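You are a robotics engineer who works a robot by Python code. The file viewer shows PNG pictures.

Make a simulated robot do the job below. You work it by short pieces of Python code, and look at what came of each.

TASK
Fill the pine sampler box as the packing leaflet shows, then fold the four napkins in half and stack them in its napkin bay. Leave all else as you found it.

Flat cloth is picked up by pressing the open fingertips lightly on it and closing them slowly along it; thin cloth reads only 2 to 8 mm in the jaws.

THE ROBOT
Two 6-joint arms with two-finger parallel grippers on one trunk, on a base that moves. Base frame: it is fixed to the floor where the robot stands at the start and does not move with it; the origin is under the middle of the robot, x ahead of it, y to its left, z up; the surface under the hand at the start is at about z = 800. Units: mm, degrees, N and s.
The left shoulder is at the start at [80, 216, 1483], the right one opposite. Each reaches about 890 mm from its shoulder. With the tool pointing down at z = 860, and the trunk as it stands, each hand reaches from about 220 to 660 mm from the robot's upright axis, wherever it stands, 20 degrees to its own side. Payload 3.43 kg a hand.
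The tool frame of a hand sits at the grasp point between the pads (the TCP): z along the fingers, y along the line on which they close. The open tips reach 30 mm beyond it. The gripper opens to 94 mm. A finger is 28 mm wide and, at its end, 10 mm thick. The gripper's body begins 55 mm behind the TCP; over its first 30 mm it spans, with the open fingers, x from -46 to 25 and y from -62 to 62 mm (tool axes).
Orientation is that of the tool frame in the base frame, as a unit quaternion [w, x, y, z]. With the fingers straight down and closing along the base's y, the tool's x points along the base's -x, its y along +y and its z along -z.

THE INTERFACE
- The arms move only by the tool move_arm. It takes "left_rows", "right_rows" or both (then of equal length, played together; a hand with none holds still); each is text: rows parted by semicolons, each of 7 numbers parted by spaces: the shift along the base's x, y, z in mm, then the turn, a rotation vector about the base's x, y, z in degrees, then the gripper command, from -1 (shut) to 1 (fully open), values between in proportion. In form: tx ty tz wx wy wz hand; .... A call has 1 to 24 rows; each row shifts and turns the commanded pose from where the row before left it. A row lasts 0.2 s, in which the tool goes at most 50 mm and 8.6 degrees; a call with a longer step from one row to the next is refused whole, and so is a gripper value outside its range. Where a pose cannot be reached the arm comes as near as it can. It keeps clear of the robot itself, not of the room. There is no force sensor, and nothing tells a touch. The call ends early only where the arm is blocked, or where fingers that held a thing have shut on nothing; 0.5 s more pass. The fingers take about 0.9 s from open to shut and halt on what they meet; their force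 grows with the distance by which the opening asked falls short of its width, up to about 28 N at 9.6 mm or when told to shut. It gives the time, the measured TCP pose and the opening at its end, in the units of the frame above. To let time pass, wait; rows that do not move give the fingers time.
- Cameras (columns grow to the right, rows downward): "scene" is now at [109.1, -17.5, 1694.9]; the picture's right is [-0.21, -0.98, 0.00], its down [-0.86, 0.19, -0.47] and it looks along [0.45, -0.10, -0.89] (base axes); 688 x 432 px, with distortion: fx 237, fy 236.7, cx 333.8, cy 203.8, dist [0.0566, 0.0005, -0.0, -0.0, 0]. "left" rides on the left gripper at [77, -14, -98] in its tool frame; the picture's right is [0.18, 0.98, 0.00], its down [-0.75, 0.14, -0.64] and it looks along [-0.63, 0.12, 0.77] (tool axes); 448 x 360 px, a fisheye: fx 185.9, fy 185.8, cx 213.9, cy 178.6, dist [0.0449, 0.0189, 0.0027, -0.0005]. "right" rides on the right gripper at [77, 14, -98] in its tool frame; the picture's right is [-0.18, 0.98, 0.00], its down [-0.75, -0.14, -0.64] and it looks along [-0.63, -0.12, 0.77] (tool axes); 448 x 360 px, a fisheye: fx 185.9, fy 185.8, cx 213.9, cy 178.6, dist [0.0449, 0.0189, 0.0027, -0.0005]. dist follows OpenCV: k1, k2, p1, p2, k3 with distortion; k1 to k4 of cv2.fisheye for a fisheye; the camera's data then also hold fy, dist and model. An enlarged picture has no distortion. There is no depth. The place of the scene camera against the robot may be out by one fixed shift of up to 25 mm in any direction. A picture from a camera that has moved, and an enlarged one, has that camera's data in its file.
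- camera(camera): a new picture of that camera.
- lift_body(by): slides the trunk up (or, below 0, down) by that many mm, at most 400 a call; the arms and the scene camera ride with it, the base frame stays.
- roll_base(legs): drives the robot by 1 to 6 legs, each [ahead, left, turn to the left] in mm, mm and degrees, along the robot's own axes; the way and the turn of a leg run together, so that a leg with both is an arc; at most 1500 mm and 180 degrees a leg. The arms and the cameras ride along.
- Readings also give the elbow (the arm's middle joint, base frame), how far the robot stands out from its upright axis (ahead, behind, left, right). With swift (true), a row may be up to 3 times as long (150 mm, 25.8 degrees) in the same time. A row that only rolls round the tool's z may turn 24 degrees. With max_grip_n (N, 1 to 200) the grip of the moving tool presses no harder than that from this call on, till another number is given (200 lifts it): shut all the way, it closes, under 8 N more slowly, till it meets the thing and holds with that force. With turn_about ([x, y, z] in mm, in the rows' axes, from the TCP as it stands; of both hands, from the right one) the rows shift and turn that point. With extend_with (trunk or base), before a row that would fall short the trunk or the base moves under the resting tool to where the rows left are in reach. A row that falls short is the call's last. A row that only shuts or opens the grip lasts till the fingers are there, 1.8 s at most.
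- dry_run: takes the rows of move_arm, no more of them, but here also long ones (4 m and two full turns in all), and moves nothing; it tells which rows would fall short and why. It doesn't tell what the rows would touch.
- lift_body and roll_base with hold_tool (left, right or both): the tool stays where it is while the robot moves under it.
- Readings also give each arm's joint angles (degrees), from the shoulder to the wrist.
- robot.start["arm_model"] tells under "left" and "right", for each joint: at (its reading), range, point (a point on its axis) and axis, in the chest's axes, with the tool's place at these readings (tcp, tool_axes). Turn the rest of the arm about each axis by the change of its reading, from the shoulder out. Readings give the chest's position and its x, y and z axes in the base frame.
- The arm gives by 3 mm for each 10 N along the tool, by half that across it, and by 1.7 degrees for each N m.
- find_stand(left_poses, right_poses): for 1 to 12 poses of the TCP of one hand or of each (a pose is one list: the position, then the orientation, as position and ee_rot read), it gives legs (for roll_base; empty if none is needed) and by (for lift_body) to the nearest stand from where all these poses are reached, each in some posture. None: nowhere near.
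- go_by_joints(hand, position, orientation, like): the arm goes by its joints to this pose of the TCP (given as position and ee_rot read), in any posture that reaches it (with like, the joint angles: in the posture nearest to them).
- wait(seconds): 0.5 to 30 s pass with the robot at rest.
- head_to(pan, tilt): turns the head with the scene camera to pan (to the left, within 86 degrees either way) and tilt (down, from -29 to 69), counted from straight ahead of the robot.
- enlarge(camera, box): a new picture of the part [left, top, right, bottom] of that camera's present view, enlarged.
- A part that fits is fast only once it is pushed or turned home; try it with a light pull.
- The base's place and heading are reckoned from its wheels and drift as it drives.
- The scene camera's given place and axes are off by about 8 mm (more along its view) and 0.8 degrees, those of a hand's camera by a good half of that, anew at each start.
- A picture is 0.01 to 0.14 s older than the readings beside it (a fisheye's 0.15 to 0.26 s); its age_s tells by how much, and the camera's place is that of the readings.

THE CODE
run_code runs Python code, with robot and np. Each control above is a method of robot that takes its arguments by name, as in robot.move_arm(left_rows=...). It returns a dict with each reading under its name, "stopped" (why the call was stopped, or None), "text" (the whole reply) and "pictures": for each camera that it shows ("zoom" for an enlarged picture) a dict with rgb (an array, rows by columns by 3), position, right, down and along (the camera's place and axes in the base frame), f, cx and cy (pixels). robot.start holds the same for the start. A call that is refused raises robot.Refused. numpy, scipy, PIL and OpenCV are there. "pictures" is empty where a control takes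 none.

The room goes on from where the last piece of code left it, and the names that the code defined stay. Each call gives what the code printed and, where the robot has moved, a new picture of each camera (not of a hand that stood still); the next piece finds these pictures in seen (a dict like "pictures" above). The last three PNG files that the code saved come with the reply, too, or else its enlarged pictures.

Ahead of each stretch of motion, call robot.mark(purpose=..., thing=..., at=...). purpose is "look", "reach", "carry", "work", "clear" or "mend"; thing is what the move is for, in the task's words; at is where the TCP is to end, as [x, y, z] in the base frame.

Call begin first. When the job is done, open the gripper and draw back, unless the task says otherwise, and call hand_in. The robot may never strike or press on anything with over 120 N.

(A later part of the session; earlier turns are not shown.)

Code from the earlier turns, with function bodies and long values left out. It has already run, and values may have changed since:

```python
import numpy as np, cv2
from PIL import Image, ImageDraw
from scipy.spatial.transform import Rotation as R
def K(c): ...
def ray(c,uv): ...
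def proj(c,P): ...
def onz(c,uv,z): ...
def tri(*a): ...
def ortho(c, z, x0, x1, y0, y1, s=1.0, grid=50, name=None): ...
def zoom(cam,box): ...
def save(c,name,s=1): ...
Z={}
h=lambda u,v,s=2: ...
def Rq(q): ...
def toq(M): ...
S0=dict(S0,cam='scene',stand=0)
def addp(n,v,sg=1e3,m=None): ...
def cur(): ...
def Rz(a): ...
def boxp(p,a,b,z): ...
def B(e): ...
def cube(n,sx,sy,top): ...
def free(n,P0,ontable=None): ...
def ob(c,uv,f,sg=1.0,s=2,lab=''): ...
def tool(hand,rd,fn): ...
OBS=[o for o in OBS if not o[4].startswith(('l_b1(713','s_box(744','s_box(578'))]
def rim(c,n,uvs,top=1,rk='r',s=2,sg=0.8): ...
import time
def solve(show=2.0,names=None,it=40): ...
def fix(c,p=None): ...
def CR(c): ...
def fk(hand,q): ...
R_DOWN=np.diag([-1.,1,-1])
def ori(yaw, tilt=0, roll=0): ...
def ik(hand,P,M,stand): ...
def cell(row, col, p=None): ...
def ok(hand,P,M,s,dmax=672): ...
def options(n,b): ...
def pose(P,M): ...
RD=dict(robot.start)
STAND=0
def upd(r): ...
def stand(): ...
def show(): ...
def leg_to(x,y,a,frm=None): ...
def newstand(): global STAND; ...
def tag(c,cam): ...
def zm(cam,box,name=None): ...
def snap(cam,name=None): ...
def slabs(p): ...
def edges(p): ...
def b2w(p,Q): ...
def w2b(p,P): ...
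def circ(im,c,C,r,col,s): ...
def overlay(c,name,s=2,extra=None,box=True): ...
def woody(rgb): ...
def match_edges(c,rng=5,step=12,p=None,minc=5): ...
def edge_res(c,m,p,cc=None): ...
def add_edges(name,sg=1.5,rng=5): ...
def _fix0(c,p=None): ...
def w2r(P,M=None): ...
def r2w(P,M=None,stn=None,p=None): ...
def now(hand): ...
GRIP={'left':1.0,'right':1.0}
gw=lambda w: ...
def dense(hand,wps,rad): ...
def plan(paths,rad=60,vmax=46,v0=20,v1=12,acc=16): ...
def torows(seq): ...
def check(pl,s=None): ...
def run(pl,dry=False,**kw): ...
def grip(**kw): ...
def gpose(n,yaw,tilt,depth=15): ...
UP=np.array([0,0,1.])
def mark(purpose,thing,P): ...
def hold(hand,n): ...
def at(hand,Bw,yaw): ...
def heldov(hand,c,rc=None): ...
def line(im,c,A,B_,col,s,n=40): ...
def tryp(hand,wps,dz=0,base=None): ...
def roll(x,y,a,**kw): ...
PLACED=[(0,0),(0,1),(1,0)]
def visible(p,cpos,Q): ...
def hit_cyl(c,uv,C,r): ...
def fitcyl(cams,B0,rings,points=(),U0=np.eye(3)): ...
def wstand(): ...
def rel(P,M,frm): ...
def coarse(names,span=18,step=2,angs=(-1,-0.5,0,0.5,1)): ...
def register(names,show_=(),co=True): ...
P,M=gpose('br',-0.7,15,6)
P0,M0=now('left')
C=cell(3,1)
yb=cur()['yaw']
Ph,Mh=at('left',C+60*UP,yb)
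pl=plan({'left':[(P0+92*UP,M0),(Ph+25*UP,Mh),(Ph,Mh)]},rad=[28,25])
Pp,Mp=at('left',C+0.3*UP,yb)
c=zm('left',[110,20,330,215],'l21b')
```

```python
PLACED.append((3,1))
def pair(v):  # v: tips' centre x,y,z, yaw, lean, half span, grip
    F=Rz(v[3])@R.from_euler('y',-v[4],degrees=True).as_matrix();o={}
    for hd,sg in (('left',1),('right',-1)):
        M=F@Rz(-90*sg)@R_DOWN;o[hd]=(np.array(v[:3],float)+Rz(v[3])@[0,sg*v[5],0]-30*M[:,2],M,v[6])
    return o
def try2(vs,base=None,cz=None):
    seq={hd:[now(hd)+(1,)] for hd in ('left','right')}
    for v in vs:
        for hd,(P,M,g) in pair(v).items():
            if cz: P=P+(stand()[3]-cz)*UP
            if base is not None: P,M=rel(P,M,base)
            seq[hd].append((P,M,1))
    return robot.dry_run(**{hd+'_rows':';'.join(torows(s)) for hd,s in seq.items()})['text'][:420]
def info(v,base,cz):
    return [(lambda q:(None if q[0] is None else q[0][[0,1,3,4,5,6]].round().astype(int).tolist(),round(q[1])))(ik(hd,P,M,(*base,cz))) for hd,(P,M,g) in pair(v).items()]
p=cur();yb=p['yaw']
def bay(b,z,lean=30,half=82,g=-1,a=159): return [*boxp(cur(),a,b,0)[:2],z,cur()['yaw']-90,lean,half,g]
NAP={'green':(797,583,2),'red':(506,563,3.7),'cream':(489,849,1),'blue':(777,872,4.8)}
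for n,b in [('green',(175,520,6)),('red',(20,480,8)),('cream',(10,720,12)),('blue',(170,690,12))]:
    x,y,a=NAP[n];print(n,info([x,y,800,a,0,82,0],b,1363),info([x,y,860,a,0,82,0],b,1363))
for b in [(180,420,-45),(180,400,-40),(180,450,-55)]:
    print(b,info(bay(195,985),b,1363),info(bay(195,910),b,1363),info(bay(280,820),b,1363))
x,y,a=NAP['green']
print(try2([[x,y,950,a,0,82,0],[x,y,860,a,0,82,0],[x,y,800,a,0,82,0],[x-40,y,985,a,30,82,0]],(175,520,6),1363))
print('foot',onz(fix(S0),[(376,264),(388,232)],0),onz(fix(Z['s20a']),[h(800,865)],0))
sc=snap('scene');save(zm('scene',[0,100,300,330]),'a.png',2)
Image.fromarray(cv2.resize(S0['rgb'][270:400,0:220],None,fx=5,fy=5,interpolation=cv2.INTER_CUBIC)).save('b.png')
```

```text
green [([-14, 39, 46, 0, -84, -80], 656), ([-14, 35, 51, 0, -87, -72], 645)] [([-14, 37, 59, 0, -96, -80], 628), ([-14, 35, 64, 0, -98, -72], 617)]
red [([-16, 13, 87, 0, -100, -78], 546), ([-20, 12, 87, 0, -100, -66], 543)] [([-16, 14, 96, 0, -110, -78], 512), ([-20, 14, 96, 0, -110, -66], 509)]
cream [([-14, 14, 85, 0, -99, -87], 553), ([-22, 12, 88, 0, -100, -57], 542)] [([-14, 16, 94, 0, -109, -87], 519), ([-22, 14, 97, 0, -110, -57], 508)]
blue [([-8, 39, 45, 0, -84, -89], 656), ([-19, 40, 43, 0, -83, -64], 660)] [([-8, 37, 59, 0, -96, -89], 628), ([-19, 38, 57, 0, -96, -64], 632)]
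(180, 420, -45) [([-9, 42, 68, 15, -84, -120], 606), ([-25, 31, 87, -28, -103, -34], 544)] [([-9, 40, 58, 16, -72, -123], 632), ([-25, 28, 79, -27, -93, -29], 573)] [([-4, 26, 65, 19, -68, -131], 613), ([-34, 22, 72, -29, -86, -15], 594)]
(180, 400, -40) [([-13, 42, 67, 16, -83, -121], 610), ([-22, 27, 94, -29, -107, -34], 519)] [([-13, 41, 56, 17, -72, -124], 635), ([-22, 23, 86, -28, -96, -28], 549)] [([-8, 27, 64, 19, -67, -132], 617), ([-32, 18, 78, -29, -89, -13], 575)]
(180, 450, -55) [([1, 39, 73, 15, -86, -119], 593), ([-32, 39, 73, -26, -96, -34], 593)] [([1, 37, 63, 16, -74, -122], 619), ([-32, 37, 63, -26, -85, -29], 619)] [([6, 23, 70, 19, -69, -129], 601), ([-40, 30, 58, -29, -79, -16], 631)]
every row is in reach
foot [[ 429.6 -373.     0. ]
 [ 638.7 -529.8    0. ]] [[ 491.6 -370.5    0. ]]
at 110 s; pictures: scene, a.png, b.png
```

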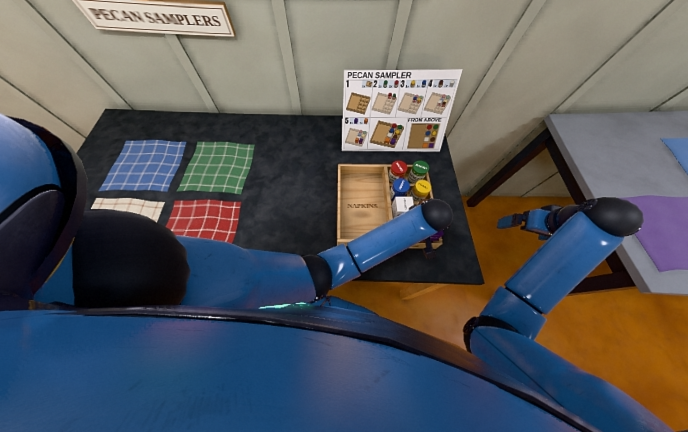

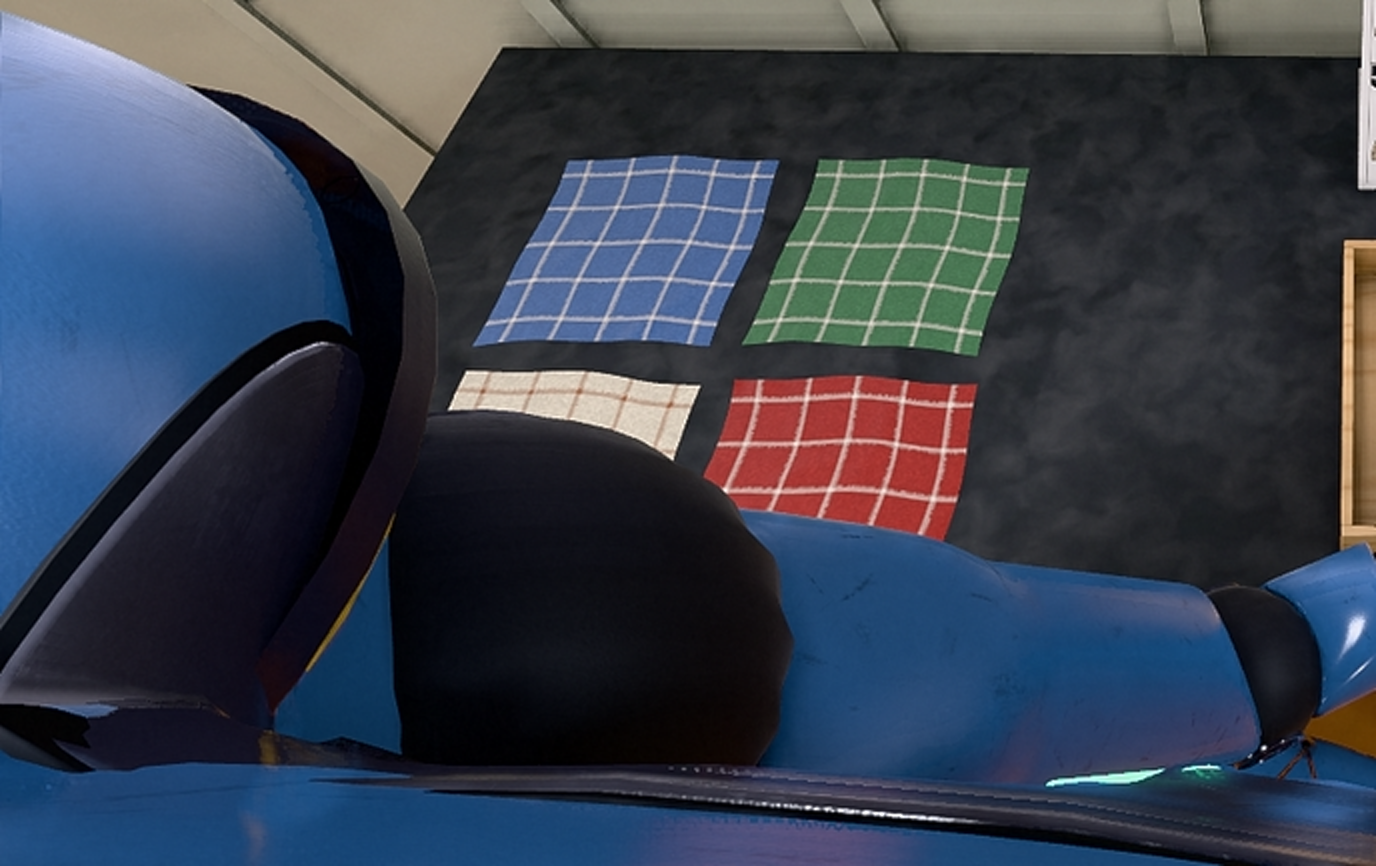

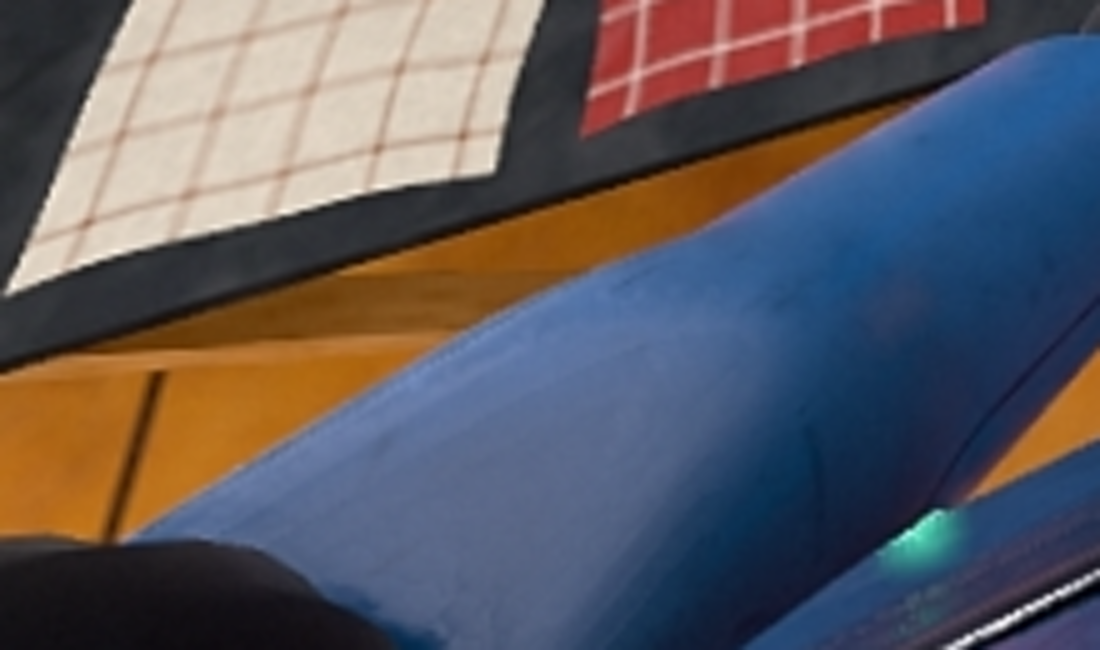

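```python
for b in [(180,420,-45),(180,450,-55),(180,400,-50)]:
    x,y,a=b[0]+560*np.cos(np.radians(b[2])),b[1]+560*np.sin(np.radians(b[2])),b[2]
    print(b,try2([[x,y,985,a,30,82,0],bay(195,985),bay(195,910),bay(280,820),bay(300,950)],b,1363))
```

```text
(180, 420, -45) every row is in reach
(180, 450, -55) every row is in reach
(180, 400, -50) every row is in reach
at 110 s; pictures: scene
```

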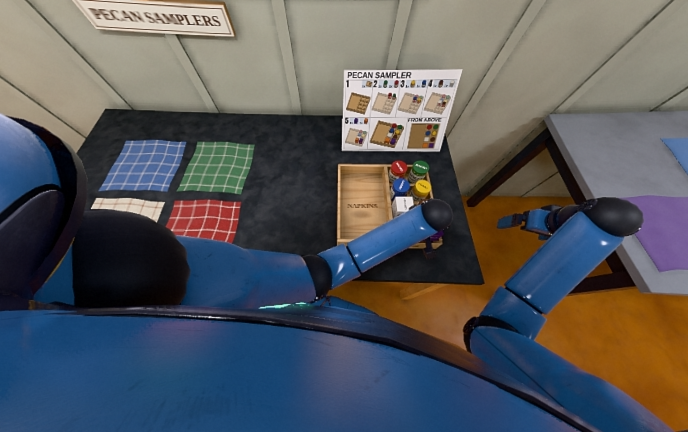

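```python
def segd(a,b,c,d):
    t=np.linspace(0,1,25)[:,None];return np.linalg.norm((a+t*(b-a))[:,None]-(c+t*(d-c))[None],axis=2).min()
def armgap(pl,s=None):
    out=[]
    for (Pl,Ml,_),(Pr,Mr,_) in zip(pl['left'],pl['right']):
        L=[];
        for hd,P,M in (('left',Pl,Ml),('right',Pr,Mr)):
            P,M=w2r(P,M);E=ik(hd,P,M,s or stand())[2];W=P-205*M[:,2];L.append([(E,W),(W,P-55*M[:,2])])
        out.append(min(segd(*a,*b) for a in L[0] for b in L[1]))
    return round(min(out))
SG=(175,520,6);x,y,a=NAP['green'];H_=pair([x-15,y,955,a,0,82,gw(64)])
P0,M0=now('left');PR,MR=now('right');GL=GRIP['left'];GRIP['left']=gw(64)
TL=rel(*H_['left'][:2],SG);TR=rel(*H_['right'][:2],SG);print(TL[0],TR[0])
pl=plan({'left':[(P0+78*UP,M0,gw(64)),(*TL,gw(64))],'right':[(PR+[3,0,0],MR,1),(*TR,gw(64))]},rad=[38],v1=20);check(pl);print(armgap(pl))
t=robot.dry_run(**{hd+'_rows':';'.join(torows(pl[hd])[:24]) for hd in pl})['text'];print(t)
GRIP['left']=GL
if 'short' not in t:
    mark('clear','orange brittle carton',P0);grip(left=gw(64))
    mark('reach','green napkin',[x,y,830]);run(pl);time.sleep(0.4)
    save(zm('scene',[290,140,480,290]),'a.png',2)
```

```text
[743.8 -22.8 985. ] [ 695.6 -179.6  985. ]
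left 18 rows dmax 600 elbow low [ 321.1  108.3 1086.1] qmin [ -45.4   16.7    0.    70.   -13.5 -105.9  -79.9] qmax [-14.1  34.6   0.   96.    0.7 -93.7  61.1]
right 18 rows dmax 589 elbow low [ 232.9 -258.2 1075.1] qmin [ -14.2   11.6    0.    73.6    0.  -107.9  -71.8] qmax [  24.4   32.5    0.   105.6    6.7 -102.5  -22.2]
164
every row is in reach
{'left': 64.1}
left at [742.9 -23.2 984.1] err [-0.8 -0.3 -0.9] rot [-0.4 -0.2 -0. ] w 64.1
right at [ 696.  -179.   984.8] err [ 0.4  0.6 -0.2] rot [ 0.1  0.1 -0. ] w 64.1
at 116 s; pictures: scene, right, left, a.png
```

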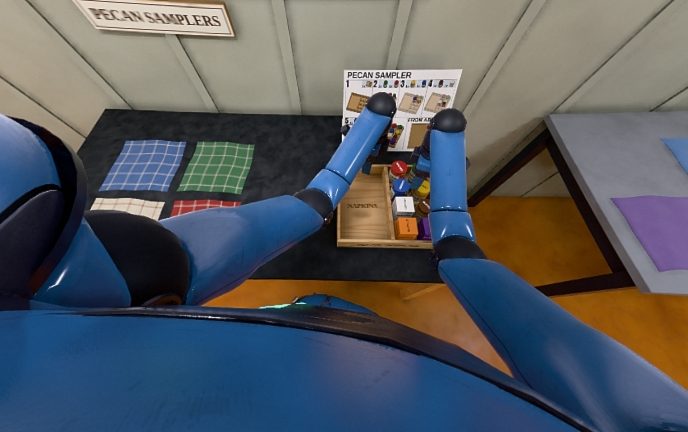

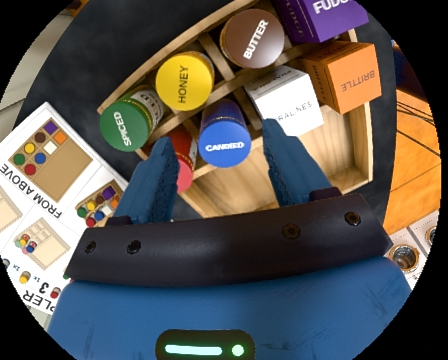

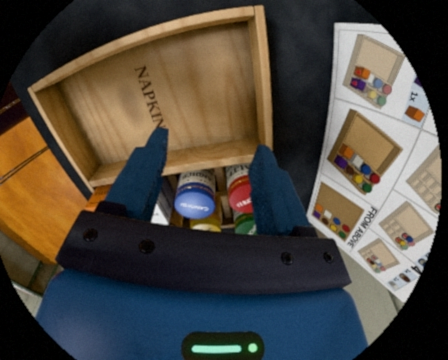

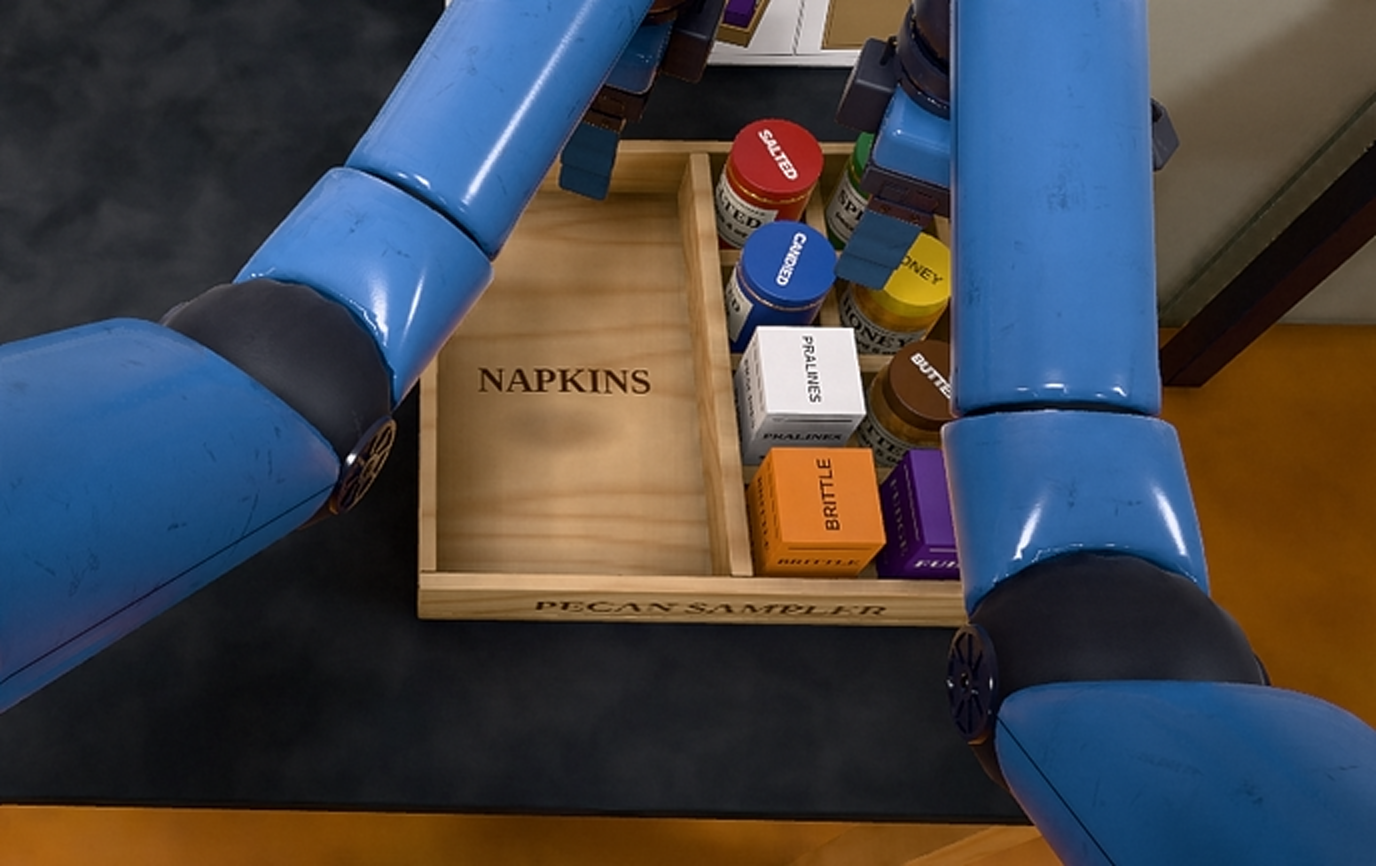

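```python
snap('left','l22raw');snap('right','r22raw');add_edges('l22raw',rng=3);add_edges('r22raw',rng=3);solve(3.5,['zt','right','left'])
roll(*SG);upd(robot.lift_body(by=-60));time.sleep(0.5);show()
snap('left','l23raw');snap('right','r23raw');zm('scene',[440,170,660,330],'s23a');zm('scene',[250,110,500,300],'s23b')
overlay(Z['s23a'],'a.png');ortho(fix(Z['s23b']),802,330,1000,400,1080,1.3,50,'b.png')
```

```text
l22raw 135 rms 0.6
r22raw 66 rms 1.28
it 1 rms 0.7832787039375565 extra 0.4089722945561478 t 1.6415128707885742
left_p0=2.70±0.18, left_r0=0.20±0.03, left_p1=-1.93±0.36, left_r1=-0.19±0.02, left_p2=9.98±0.25, left_r2=0.45±0.02, right_p0=-1.94±0.33, right_r0=-0.40±0.07, right_p1=4.25±0.43, right_r1=0.37±0.05, right_p2=15.37±0.44, right_r2=-0.33±0.05, zt=800.55±0.48
[170.5, 524.1, 5.7]
{'clock': 120.5, 'left_position': [775.6, 666.0, 925.2], 'left_gripper_width': 64.1, 'left_joint angles': [-14.5, 34.3, 0.0, 70.8, 0.3, -104.7, -79.5], 'left_elbow': [461.0, 714.0, 1084.0], 'right_position': [780.8, 503.7, 925.6], 'right_gripper_width': 64.1, 'robot x, y, heading': [170.5, 524.0, 5.7], 'chest position': [172.3, 527.0, 1362.3]}
at 120 s; pictures: scene, right, left, a.png, b.png
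```

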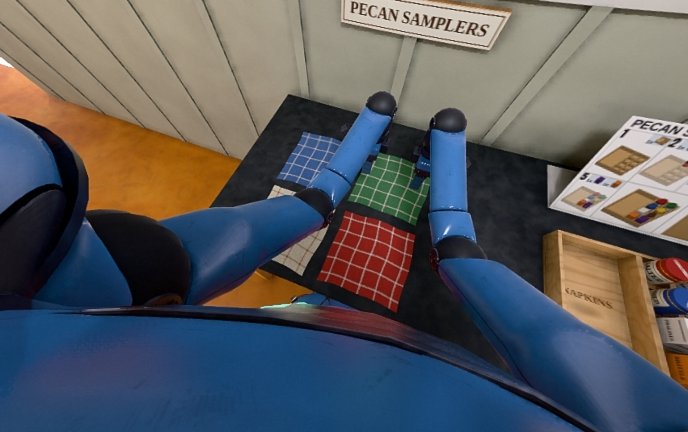

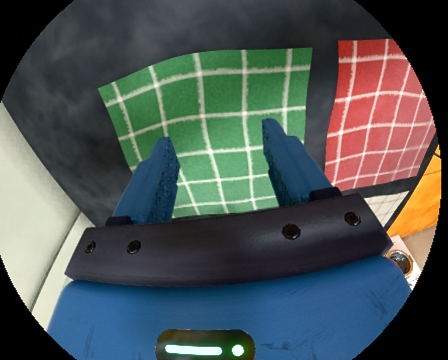

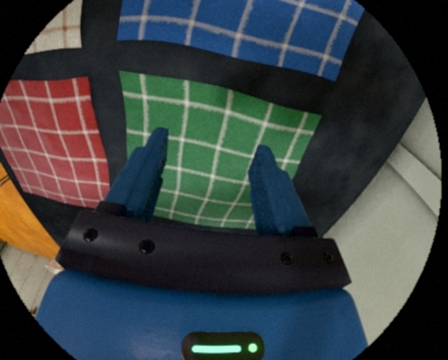

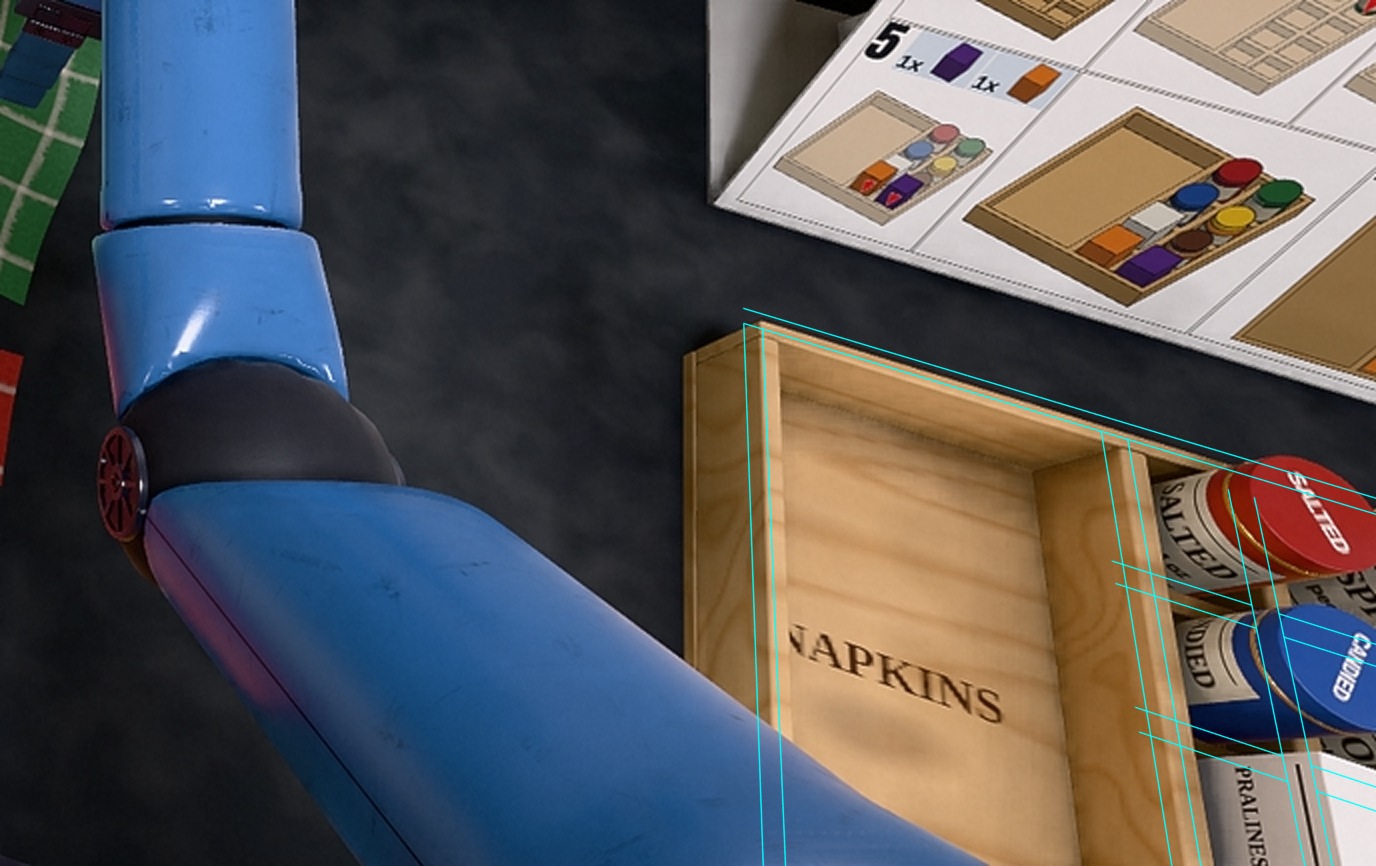

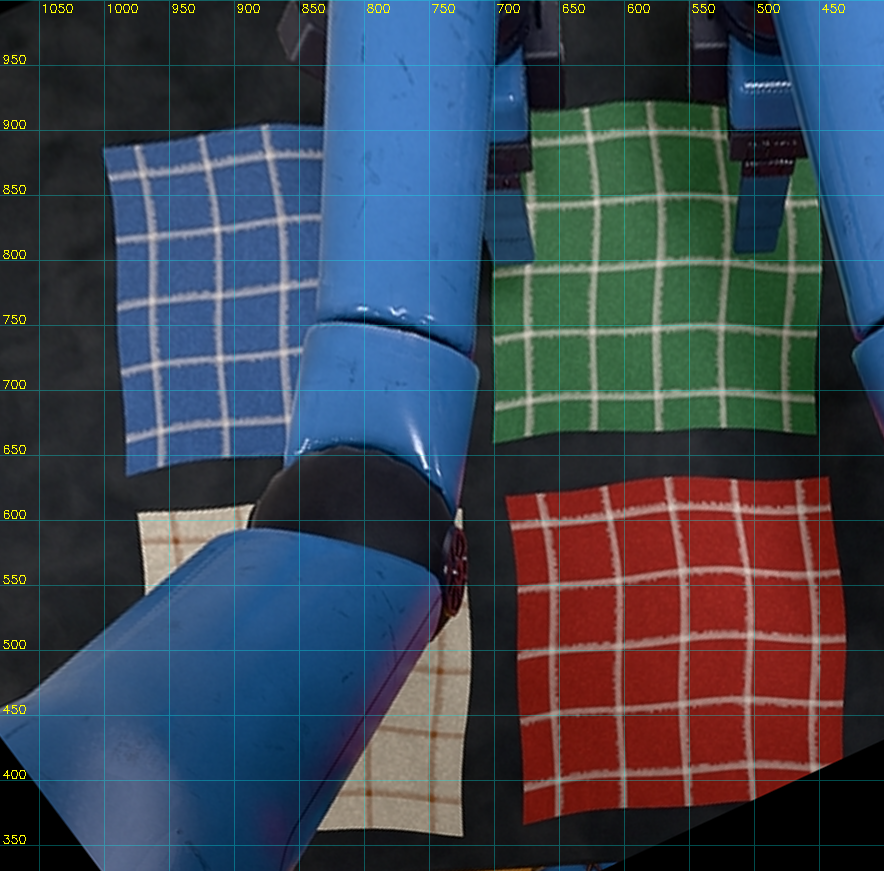

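```python
def o2w(u,v): return np.array([1000-v/1.3,1080-u/1.3,802])
def obo(c,uv,n,sg=1.0):
    W_=o2w(*uv);px=proj(fix(c),W_)[0];f=free(n,W_,1.5);OBS.append((c,px,f,sg,n))
REF={'rFL':(494,494),'rFR':(820,473),'rNL':(516,825),'rNR':(839,803),'cFL':(125,513),'cFR':(452,507),'cNR':(456,838),'cNL':(131,845),'gNR':(806,430),'gNL':(482,443),'gFL':(471,114),'gFR':(797,101),'bFL':(88,150),'bFR':(412,120),'bNR':(438,450),'bNL':(115,478)}
for n,uv in REF.items(): obo(S0,uv,'k'+n,0.5)
for n,uv in {'rFL':(495,497),'rFR':(821,475),'rNR':(841,803),'cFL':(128,517),'cFR':(453,510),'gNR':(808,432),'gNL':(482,445),'gFL':(473,116),'gFR':(799,104),'bFL':(90,152),'bFR':(413,123),'bNR':(439,452),'bNL':(116,480)}.items(): obo(Z['s20n'],uv,'k'+n)
for n,uv in {'rFL':(506,496),'rFR':(829,477),'rNL':(523,825),'cFL':(137,514),'cNR':(463,836),'gNR':(817,435),'gNL':(493,443),'bFL':(103,149),'bNL':(126,475)}.items(): obo(Z['s23b'],uv,'k'+n)
solve(3.5,[f'st{STAND}'])
register(['s23a'],co=False)
def napov(c,name,x0=640,x1=950,y0=430,y1=750,s=2.5,z=802): return ortho(fix(c),z,x0,x1,y0,y1,s,50,name)
a=napov(Z['l23raw'],None);b=napov(Z['r23raw'],None);Image.fromarray(np.hstack([a,b])).save('a.png')
print({k:round(v,1) for k,v in cur().items() if k[0]=='k'})
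save(zm('right',[90,35,220,130]),'b.png',2)
```

```text
it 1 rms 0.7030179210553195 extra 0.40950342885747687 t 2.439746379852295
st6_x=0.68±0.98, st6_y=4.65±1.45, st6_a=1.12±0.16
s23a 98 rms 1.01
it 1 rms 0.7072980836321626 extra 0.40586109034579915 t 2.496131420135498
ox=514.92±0.19, oy=-281.53±0.20, yaw=4.33±0.03, zt=800.55±0.47, st6_x=0.16±0.62, st6_y=4.59±0.73, st6_a=1.05±0.06
s23a 100 rms 0.3
it 0 rms 0.7075367519862236 extra 0.4058714212410759 t 1.2747137546539307
ox=514.92±0.19, oy=-281.53±0.20, yaw=4.33±0.03, zt=800.55±0.47, st6_x=0.14±0.62, st6_y=4.57±0.73, st6_a=1.05±0.06
{'krFLx': np.float64(618.4), 'krFLy': np.float64(698.9), 'krFRx': np.float64(635.1), 'krFRy': np.float64(449.0), 'krNLx': np.float64(365.2), 'krNLy': np.float64(683.0), 'krNRx': np.float64(382.5), 'krNRy': np.float64(433.8), 'kcFLx': np.float64(603.3), 'kcFLy': np.float64(982.1), 'kcFRx': np.float64(608.8), 'kcFRy': np.float64(731.8), 'kcNRx': np.float64(356.0), 'kcNRy': np.float64(729.3), 'kcNLx': np.float64(350.0), 'kcNLy': np.float64(979.1), 'kgNRx': np.float64(667.8), 'kgNRy': np.float64(458.9), 'kgNLx': np.float64(658.6), 'kgNLy': np.float64(708.8), 'kgFLx': np.float64(911.6), 'kgFLy': np.float64(716.6), 'kgFRx': np.float64(921.0), 'kgFRy': np.float64(465.8), 'kbFLx': np.float64(883.7), 'kbFLy': np.float64(1010.7), 'kbFRx': np.float64(906.5), 'kbFRy': np.float64(762.4), 'kbNRx': np.float64(653.2), 'kbNRy': np.float64(742.5), 'kbNLx': np.float64(631.9), 'kbNLy': np.float64(990.8)}
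at 120 s; pictures: a.png, b.png
```

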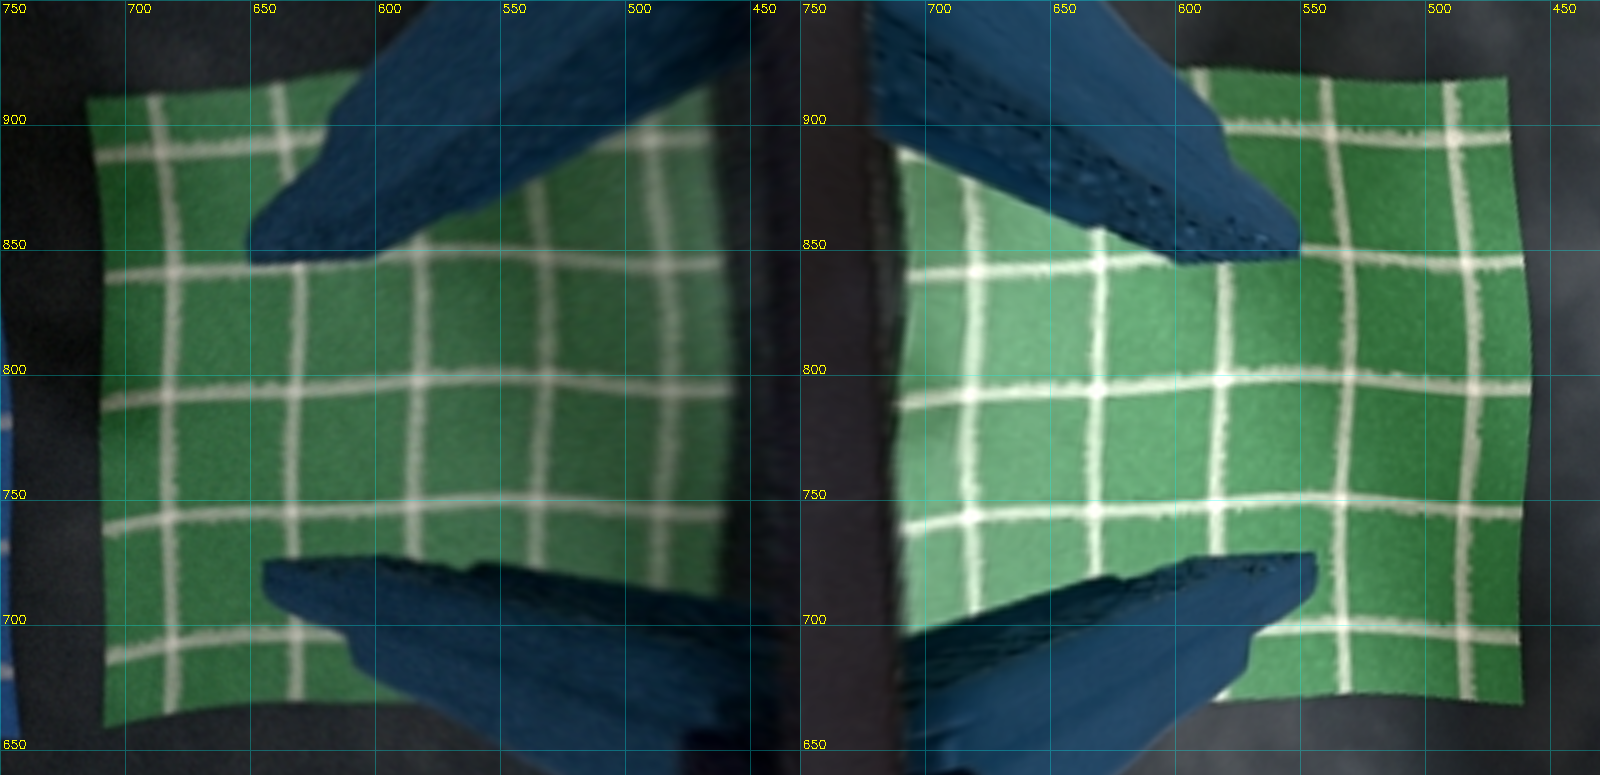

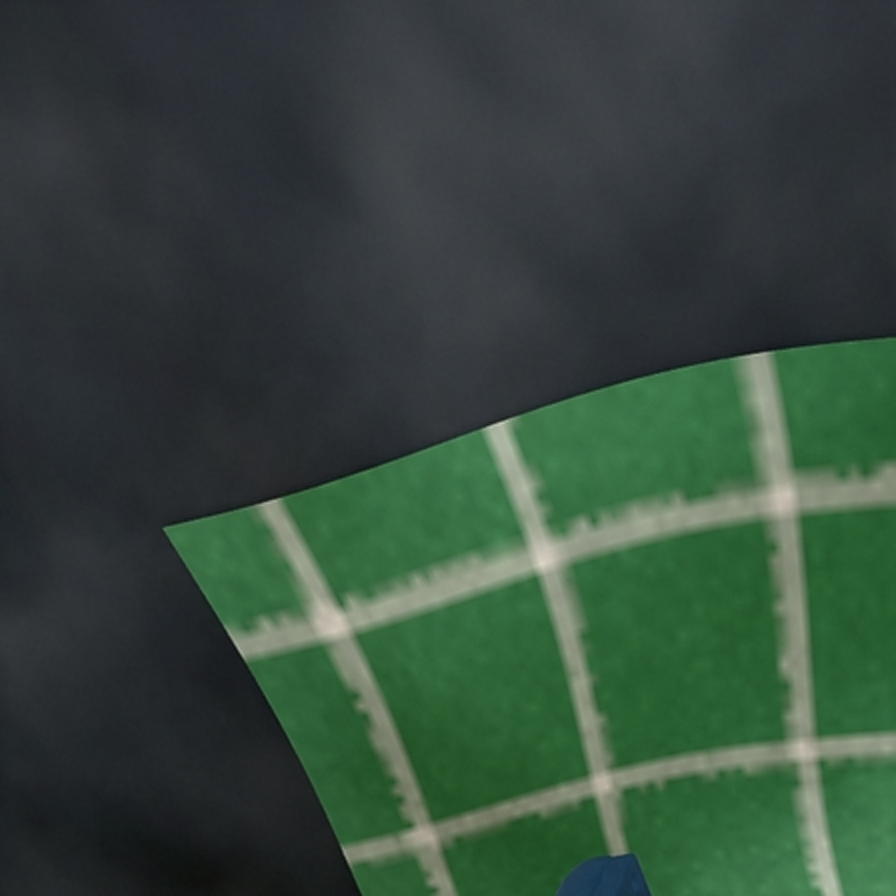

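```python
def pairnow():
    (Pl,Ml),(Pr,Mr)=now('left'),now('right');Tl=Pl+30*Ml[:,2];Tr=Pr+30*Mr[:,2];d=Tl-Tr;yaw=np.degrees(np.arctan2(-d[0],d[1]));zz=Rz(-yaw)@(Ml[:,2]+Mr[:,2])
    return np.array([*((Tl+Tr)/2),yaw,np.degrees(np.arctan2(zz[0],-zz[2])),np.linalg.norm(d[:2])/2,GRIP['left']])
def plan_pair(wps,rad=50,vmax=44,v0=18,v1=10,acc=14):
    V=np.array([pairnow()]+[np.array(w,float) for w in wps]);out=[V[0]];U=[0.]
    ln=lambda d:max(np.linalg.norm(d[:3]),abs(d[3])*5.6,abs(d[4])*5.6,1e-6)
    for i in range(1,len(V)):
        if i<len(V)-1:
            rr=rad[i-1] if hasattr(rad,'__len__') else rad
            f0=min(0.5 if i>1 else 0.8,rr/ln(V[i]-V[i-1]));f1=min(0.5 if i<len(V)-2 else 0.8,rr/ln(V[i+1]-V[i]))
            A=V[i]+(V[i-1]-V[i])*f0;C=V[i]+(V[i+1]-V[i])*f1
            for t in np.linspace(0,1,20): out.append((1-t)**2*A+2*t*(1-t)*V[i]+t*t*C);U.append(i-f0+t*(f0+f1)+1e-9*len(U))
        else: out.append(V[i]);U.append(float(i))
    out=np.array(out);uu=np.linspace(0,len(V)-1,300);D=np.array([np.interp(uu,U,out[:,k]) for k in range(7)]).T
    dD=np.diff(D,axis=0);ds=np.maximum(np.linalg.norm(dD[:,:3],axis=1)+np.abs(np.radians(dD[:,3]))*D[1:,5]+np.abs(np.radians(dD[:,4]))*30,np.hypot(dD[:,3],dD[:,4])*5.8)+1e-6
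    s=np.r_[0,np.cumsum(ds)];sm=(s[1:]+s[:-1])/2
    v=np.minimum(vmax,np.minimum(np.sqrt(v0**2*0.3+2*acc*sm),np.sqrt(v1**2*0.3+2*acc*0.6*(s[-1]-sm))))
    T=np.r_[0,np.cumsum(ds/v)];n=max(1,int(np.ceil(T[-1])));tt=np.linspace(0,T[-1],n+1)
    X=np.array([np.interp(tt,T,D[:,k]) for k in range(7)]).T;pl={hd:[pair(x)[hd] for x in X] for hd in ('left','right')}
    for hd in pl:   # blend out the small difference between the pair model and the measured start
        P0,M0=now(hd);dP=P0-pl[hd][0][0];dR=R.from_matrix(M0@pl[hd][0][1].T).as_rotvec()
        pl[hd]=[(P+dP*f,R.from_rotvec(dR*f).as_matrix()@M,g) for (P,M,g),f in zip(pl[hd],np.linspace(1,0,n+1))]
    return pl
def views(tag_,box=[100,20,340,230]):
    time.sleep(0.4);a=zm('left',box,'l'+tag_);b=zm('right',box,'r'+tag_)
    Image.fromarray(cv2.resize(np.hstack([a['rgb'],b['rgb']]),None,fx=1.7,fy=1.7,interpolation=cv2.INTER_CUBIC)).save('h.png')
g=gw(64);v=[793.5,583,800.5,1.4,0,82,g]
up=lambda v,dz:[v[0],v[1],v[2]+dz,*v[3:]]
pl=plan_pair([up(v,25),v],rad=20,v1=3,acc=9);check(pl)
mark('reach','green napkin',[793.5,583,830.5]);run(pl);views('24')
```

```text
left 7 rows dmax 660 elbow low [ 461.4  712.6 1084.3] qmin [ -15.5   34.4    0.    42.8   -0.  -104.5  -79.9] qmax [-14.   40.3   0.   70.5   0.3 -83.1 -79.9]
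right 7 rows dmax 640 elbow low [ 484.7  393.5 1077.1] qmin [ -14.3   32.6    0.    54.1    0.  -106.1  -72.6] qmax [-12.   34.    0.   73.5   0.2 -88.1 -71.7]
left at [791.2 665.2 831.2] err [-0.3  0.2  0.7] rot [-0.2 -0.   0.3] w 64.1
right at [795.6 500.4 831.4] err [ 0.1 -0.6  0.9] rot [ 0.1  0.2 -0. ] w 63.8
at 122 s; pictures: scene, right, left, h.png
```

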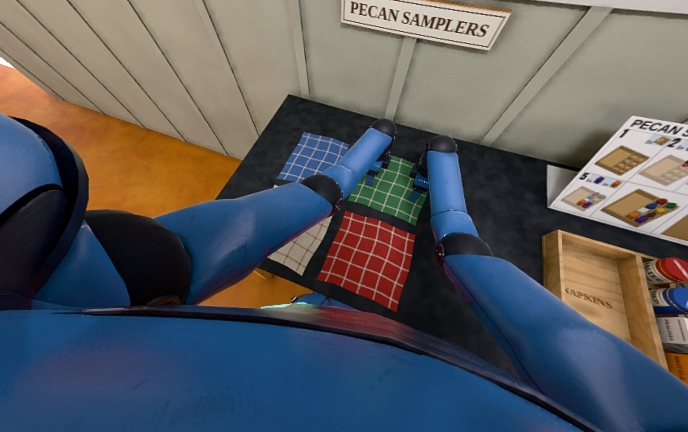

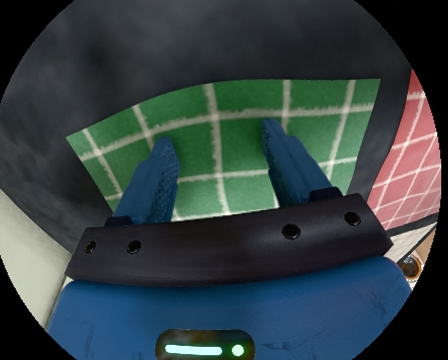

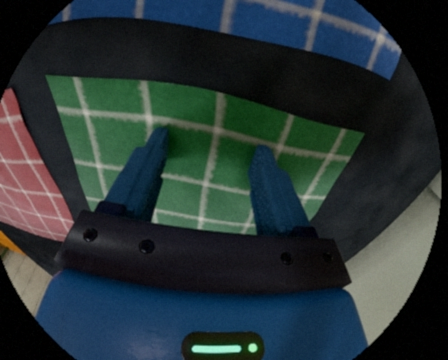

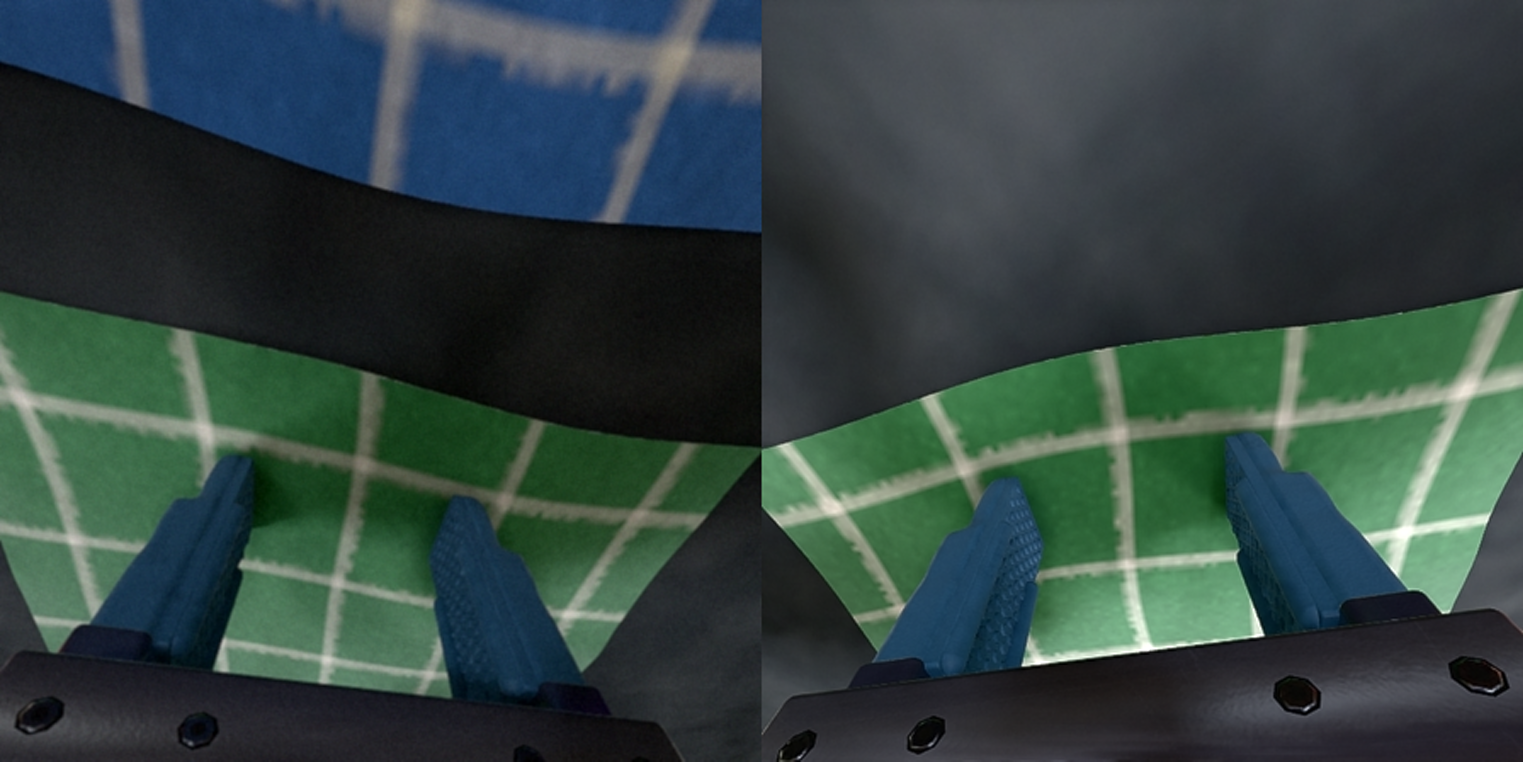

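```python
mark('work','green napkin',[793.5,583,830.5])
r=upd(robot.move_arm(left_rows=f'0 0 -1.5 0 0 0 {g:.3f}',right_rows=f'0 0 -1.5 0 0 0 {g:.3f}',max_grip_n=200))
print(RD['left_position'],RD['right_position'],now('left')[0],now('right')[0])
if min(RD['left_position'][2],RD['right_position'][2])>830.4:
    rows=';'.join(f'0 0 0.001 0 0 0 {gw(w):.3f}' for w in [58,52,46,40,34,28,22,16])+';0 0 0 0 0 0 -1'
    r=upd(robot.move_arm(left_rows=rows,right_rows=rows));GRIP.update(left=-1,right=-1)
    print(r['text']);views('25')
```

```text
[793.3, 649.1, 831.2] [794.6, 484.5, 831.3] [791.  665.1 831.2] [795.4 500.5 831.3]
clock: 131.2
left_position: [792.9, 648.5, 831.2]
left_ee_rot: [0.002, 0.705, 0.709, 0.001]
left_gripper_width: 2.4
left_joint angles: [-16.0, 40.2, 0.0, 43.1, 0.1, -83.2, -79.6]
left_elbow: [487.0, 704.0, 1109.0]
right_position: [794.0, 484.7, 831.2]
right_ee_rot: [-0.001, 0.71, -0.705, 0.0]
right_gripper_width: 2.4
right_joint angles: [-11.6, 33.3, 0.0, 55.4, 0.1, -88.6, -72.9]
right_elbow: [493.0, 389.0, 1080.0]
left joints allow a turn about the tool's z of: [90.0, -250.0]
right joints allow a turn about the tool's z of: [240.0, -100.0]
trunk travel left (down, up): [-694.0, 146.0]
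robot x, y, heading: [170.5, 523.9, 5.7]
stands out: [680.0, 400.0, 360.0, 370.0]
chest position: [170.1, 526.6, 1362.3]
chest axes: [[0.9947, 0.1028, 0.0015], [-0.1028, 0.9947, 0.0], [-0.0015, -0.0002, 1.0]]
head pan, tilt: [18.0, 62.1]
at 131 s; pictures: scene, right, left, h.png
```

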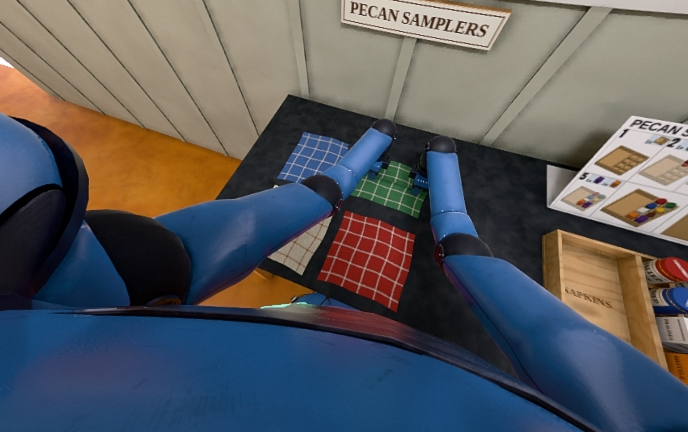

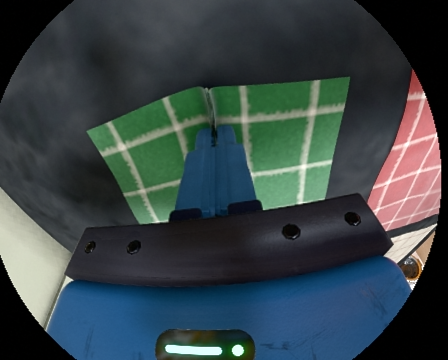

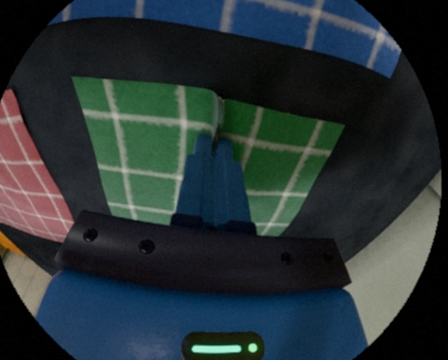

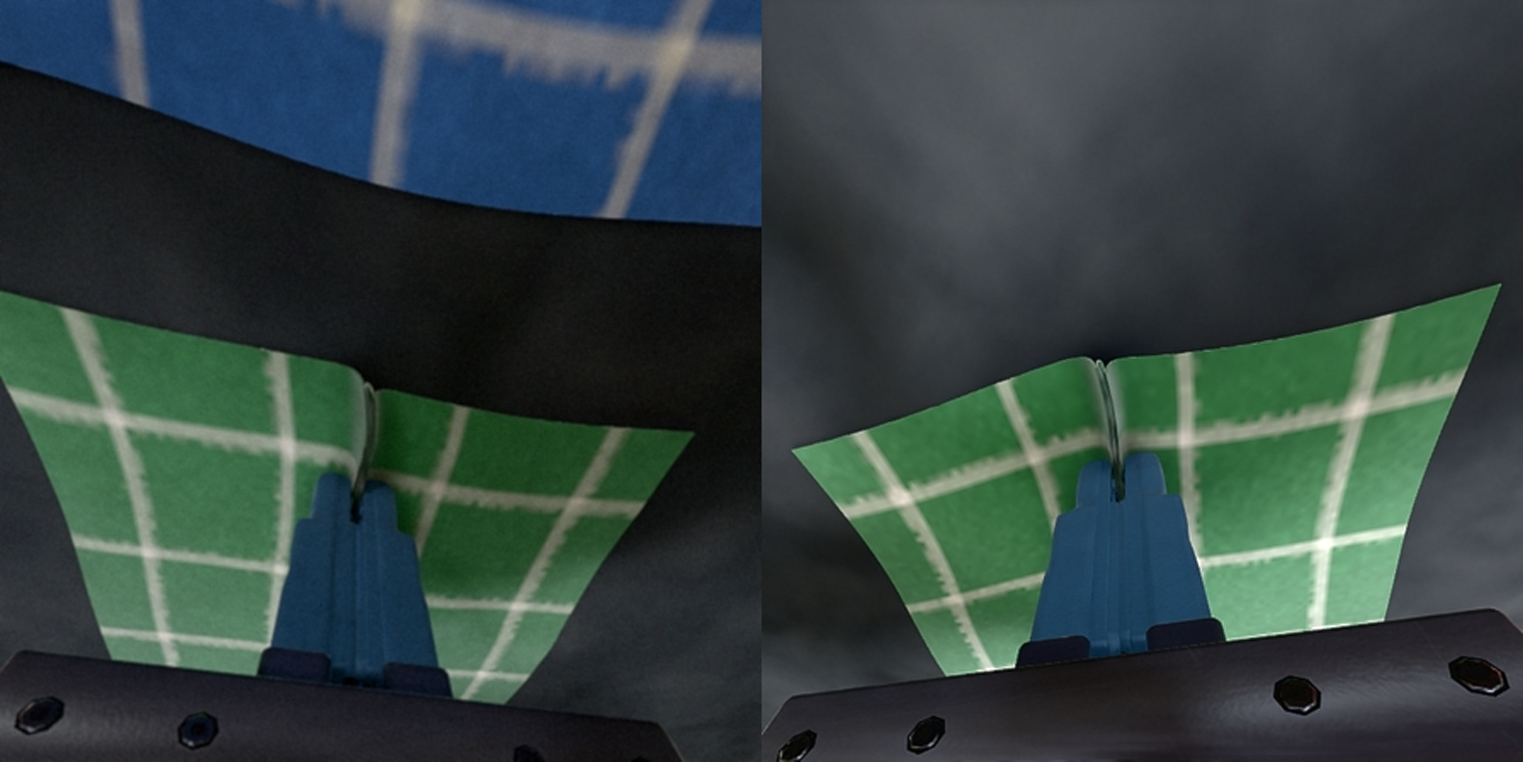

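```python
a=zm('left',[185,80,255,150]);b=zm('right',[178,72,248,142])
Image.fromarray(cv2.resize(np.hstack([a['rgb'],b['rgb']]),None,fx=1.7,fy=1.7,interpolation=cv2.INTER_CUBIC)).save('a.png')
a=napov(snap('left'),None);b=napov(snap('right'),None);Image.fromarray(np.hstack([a,b])).save('b.png')
```

```text
at 131 s; pictures: a.png, b.png
```

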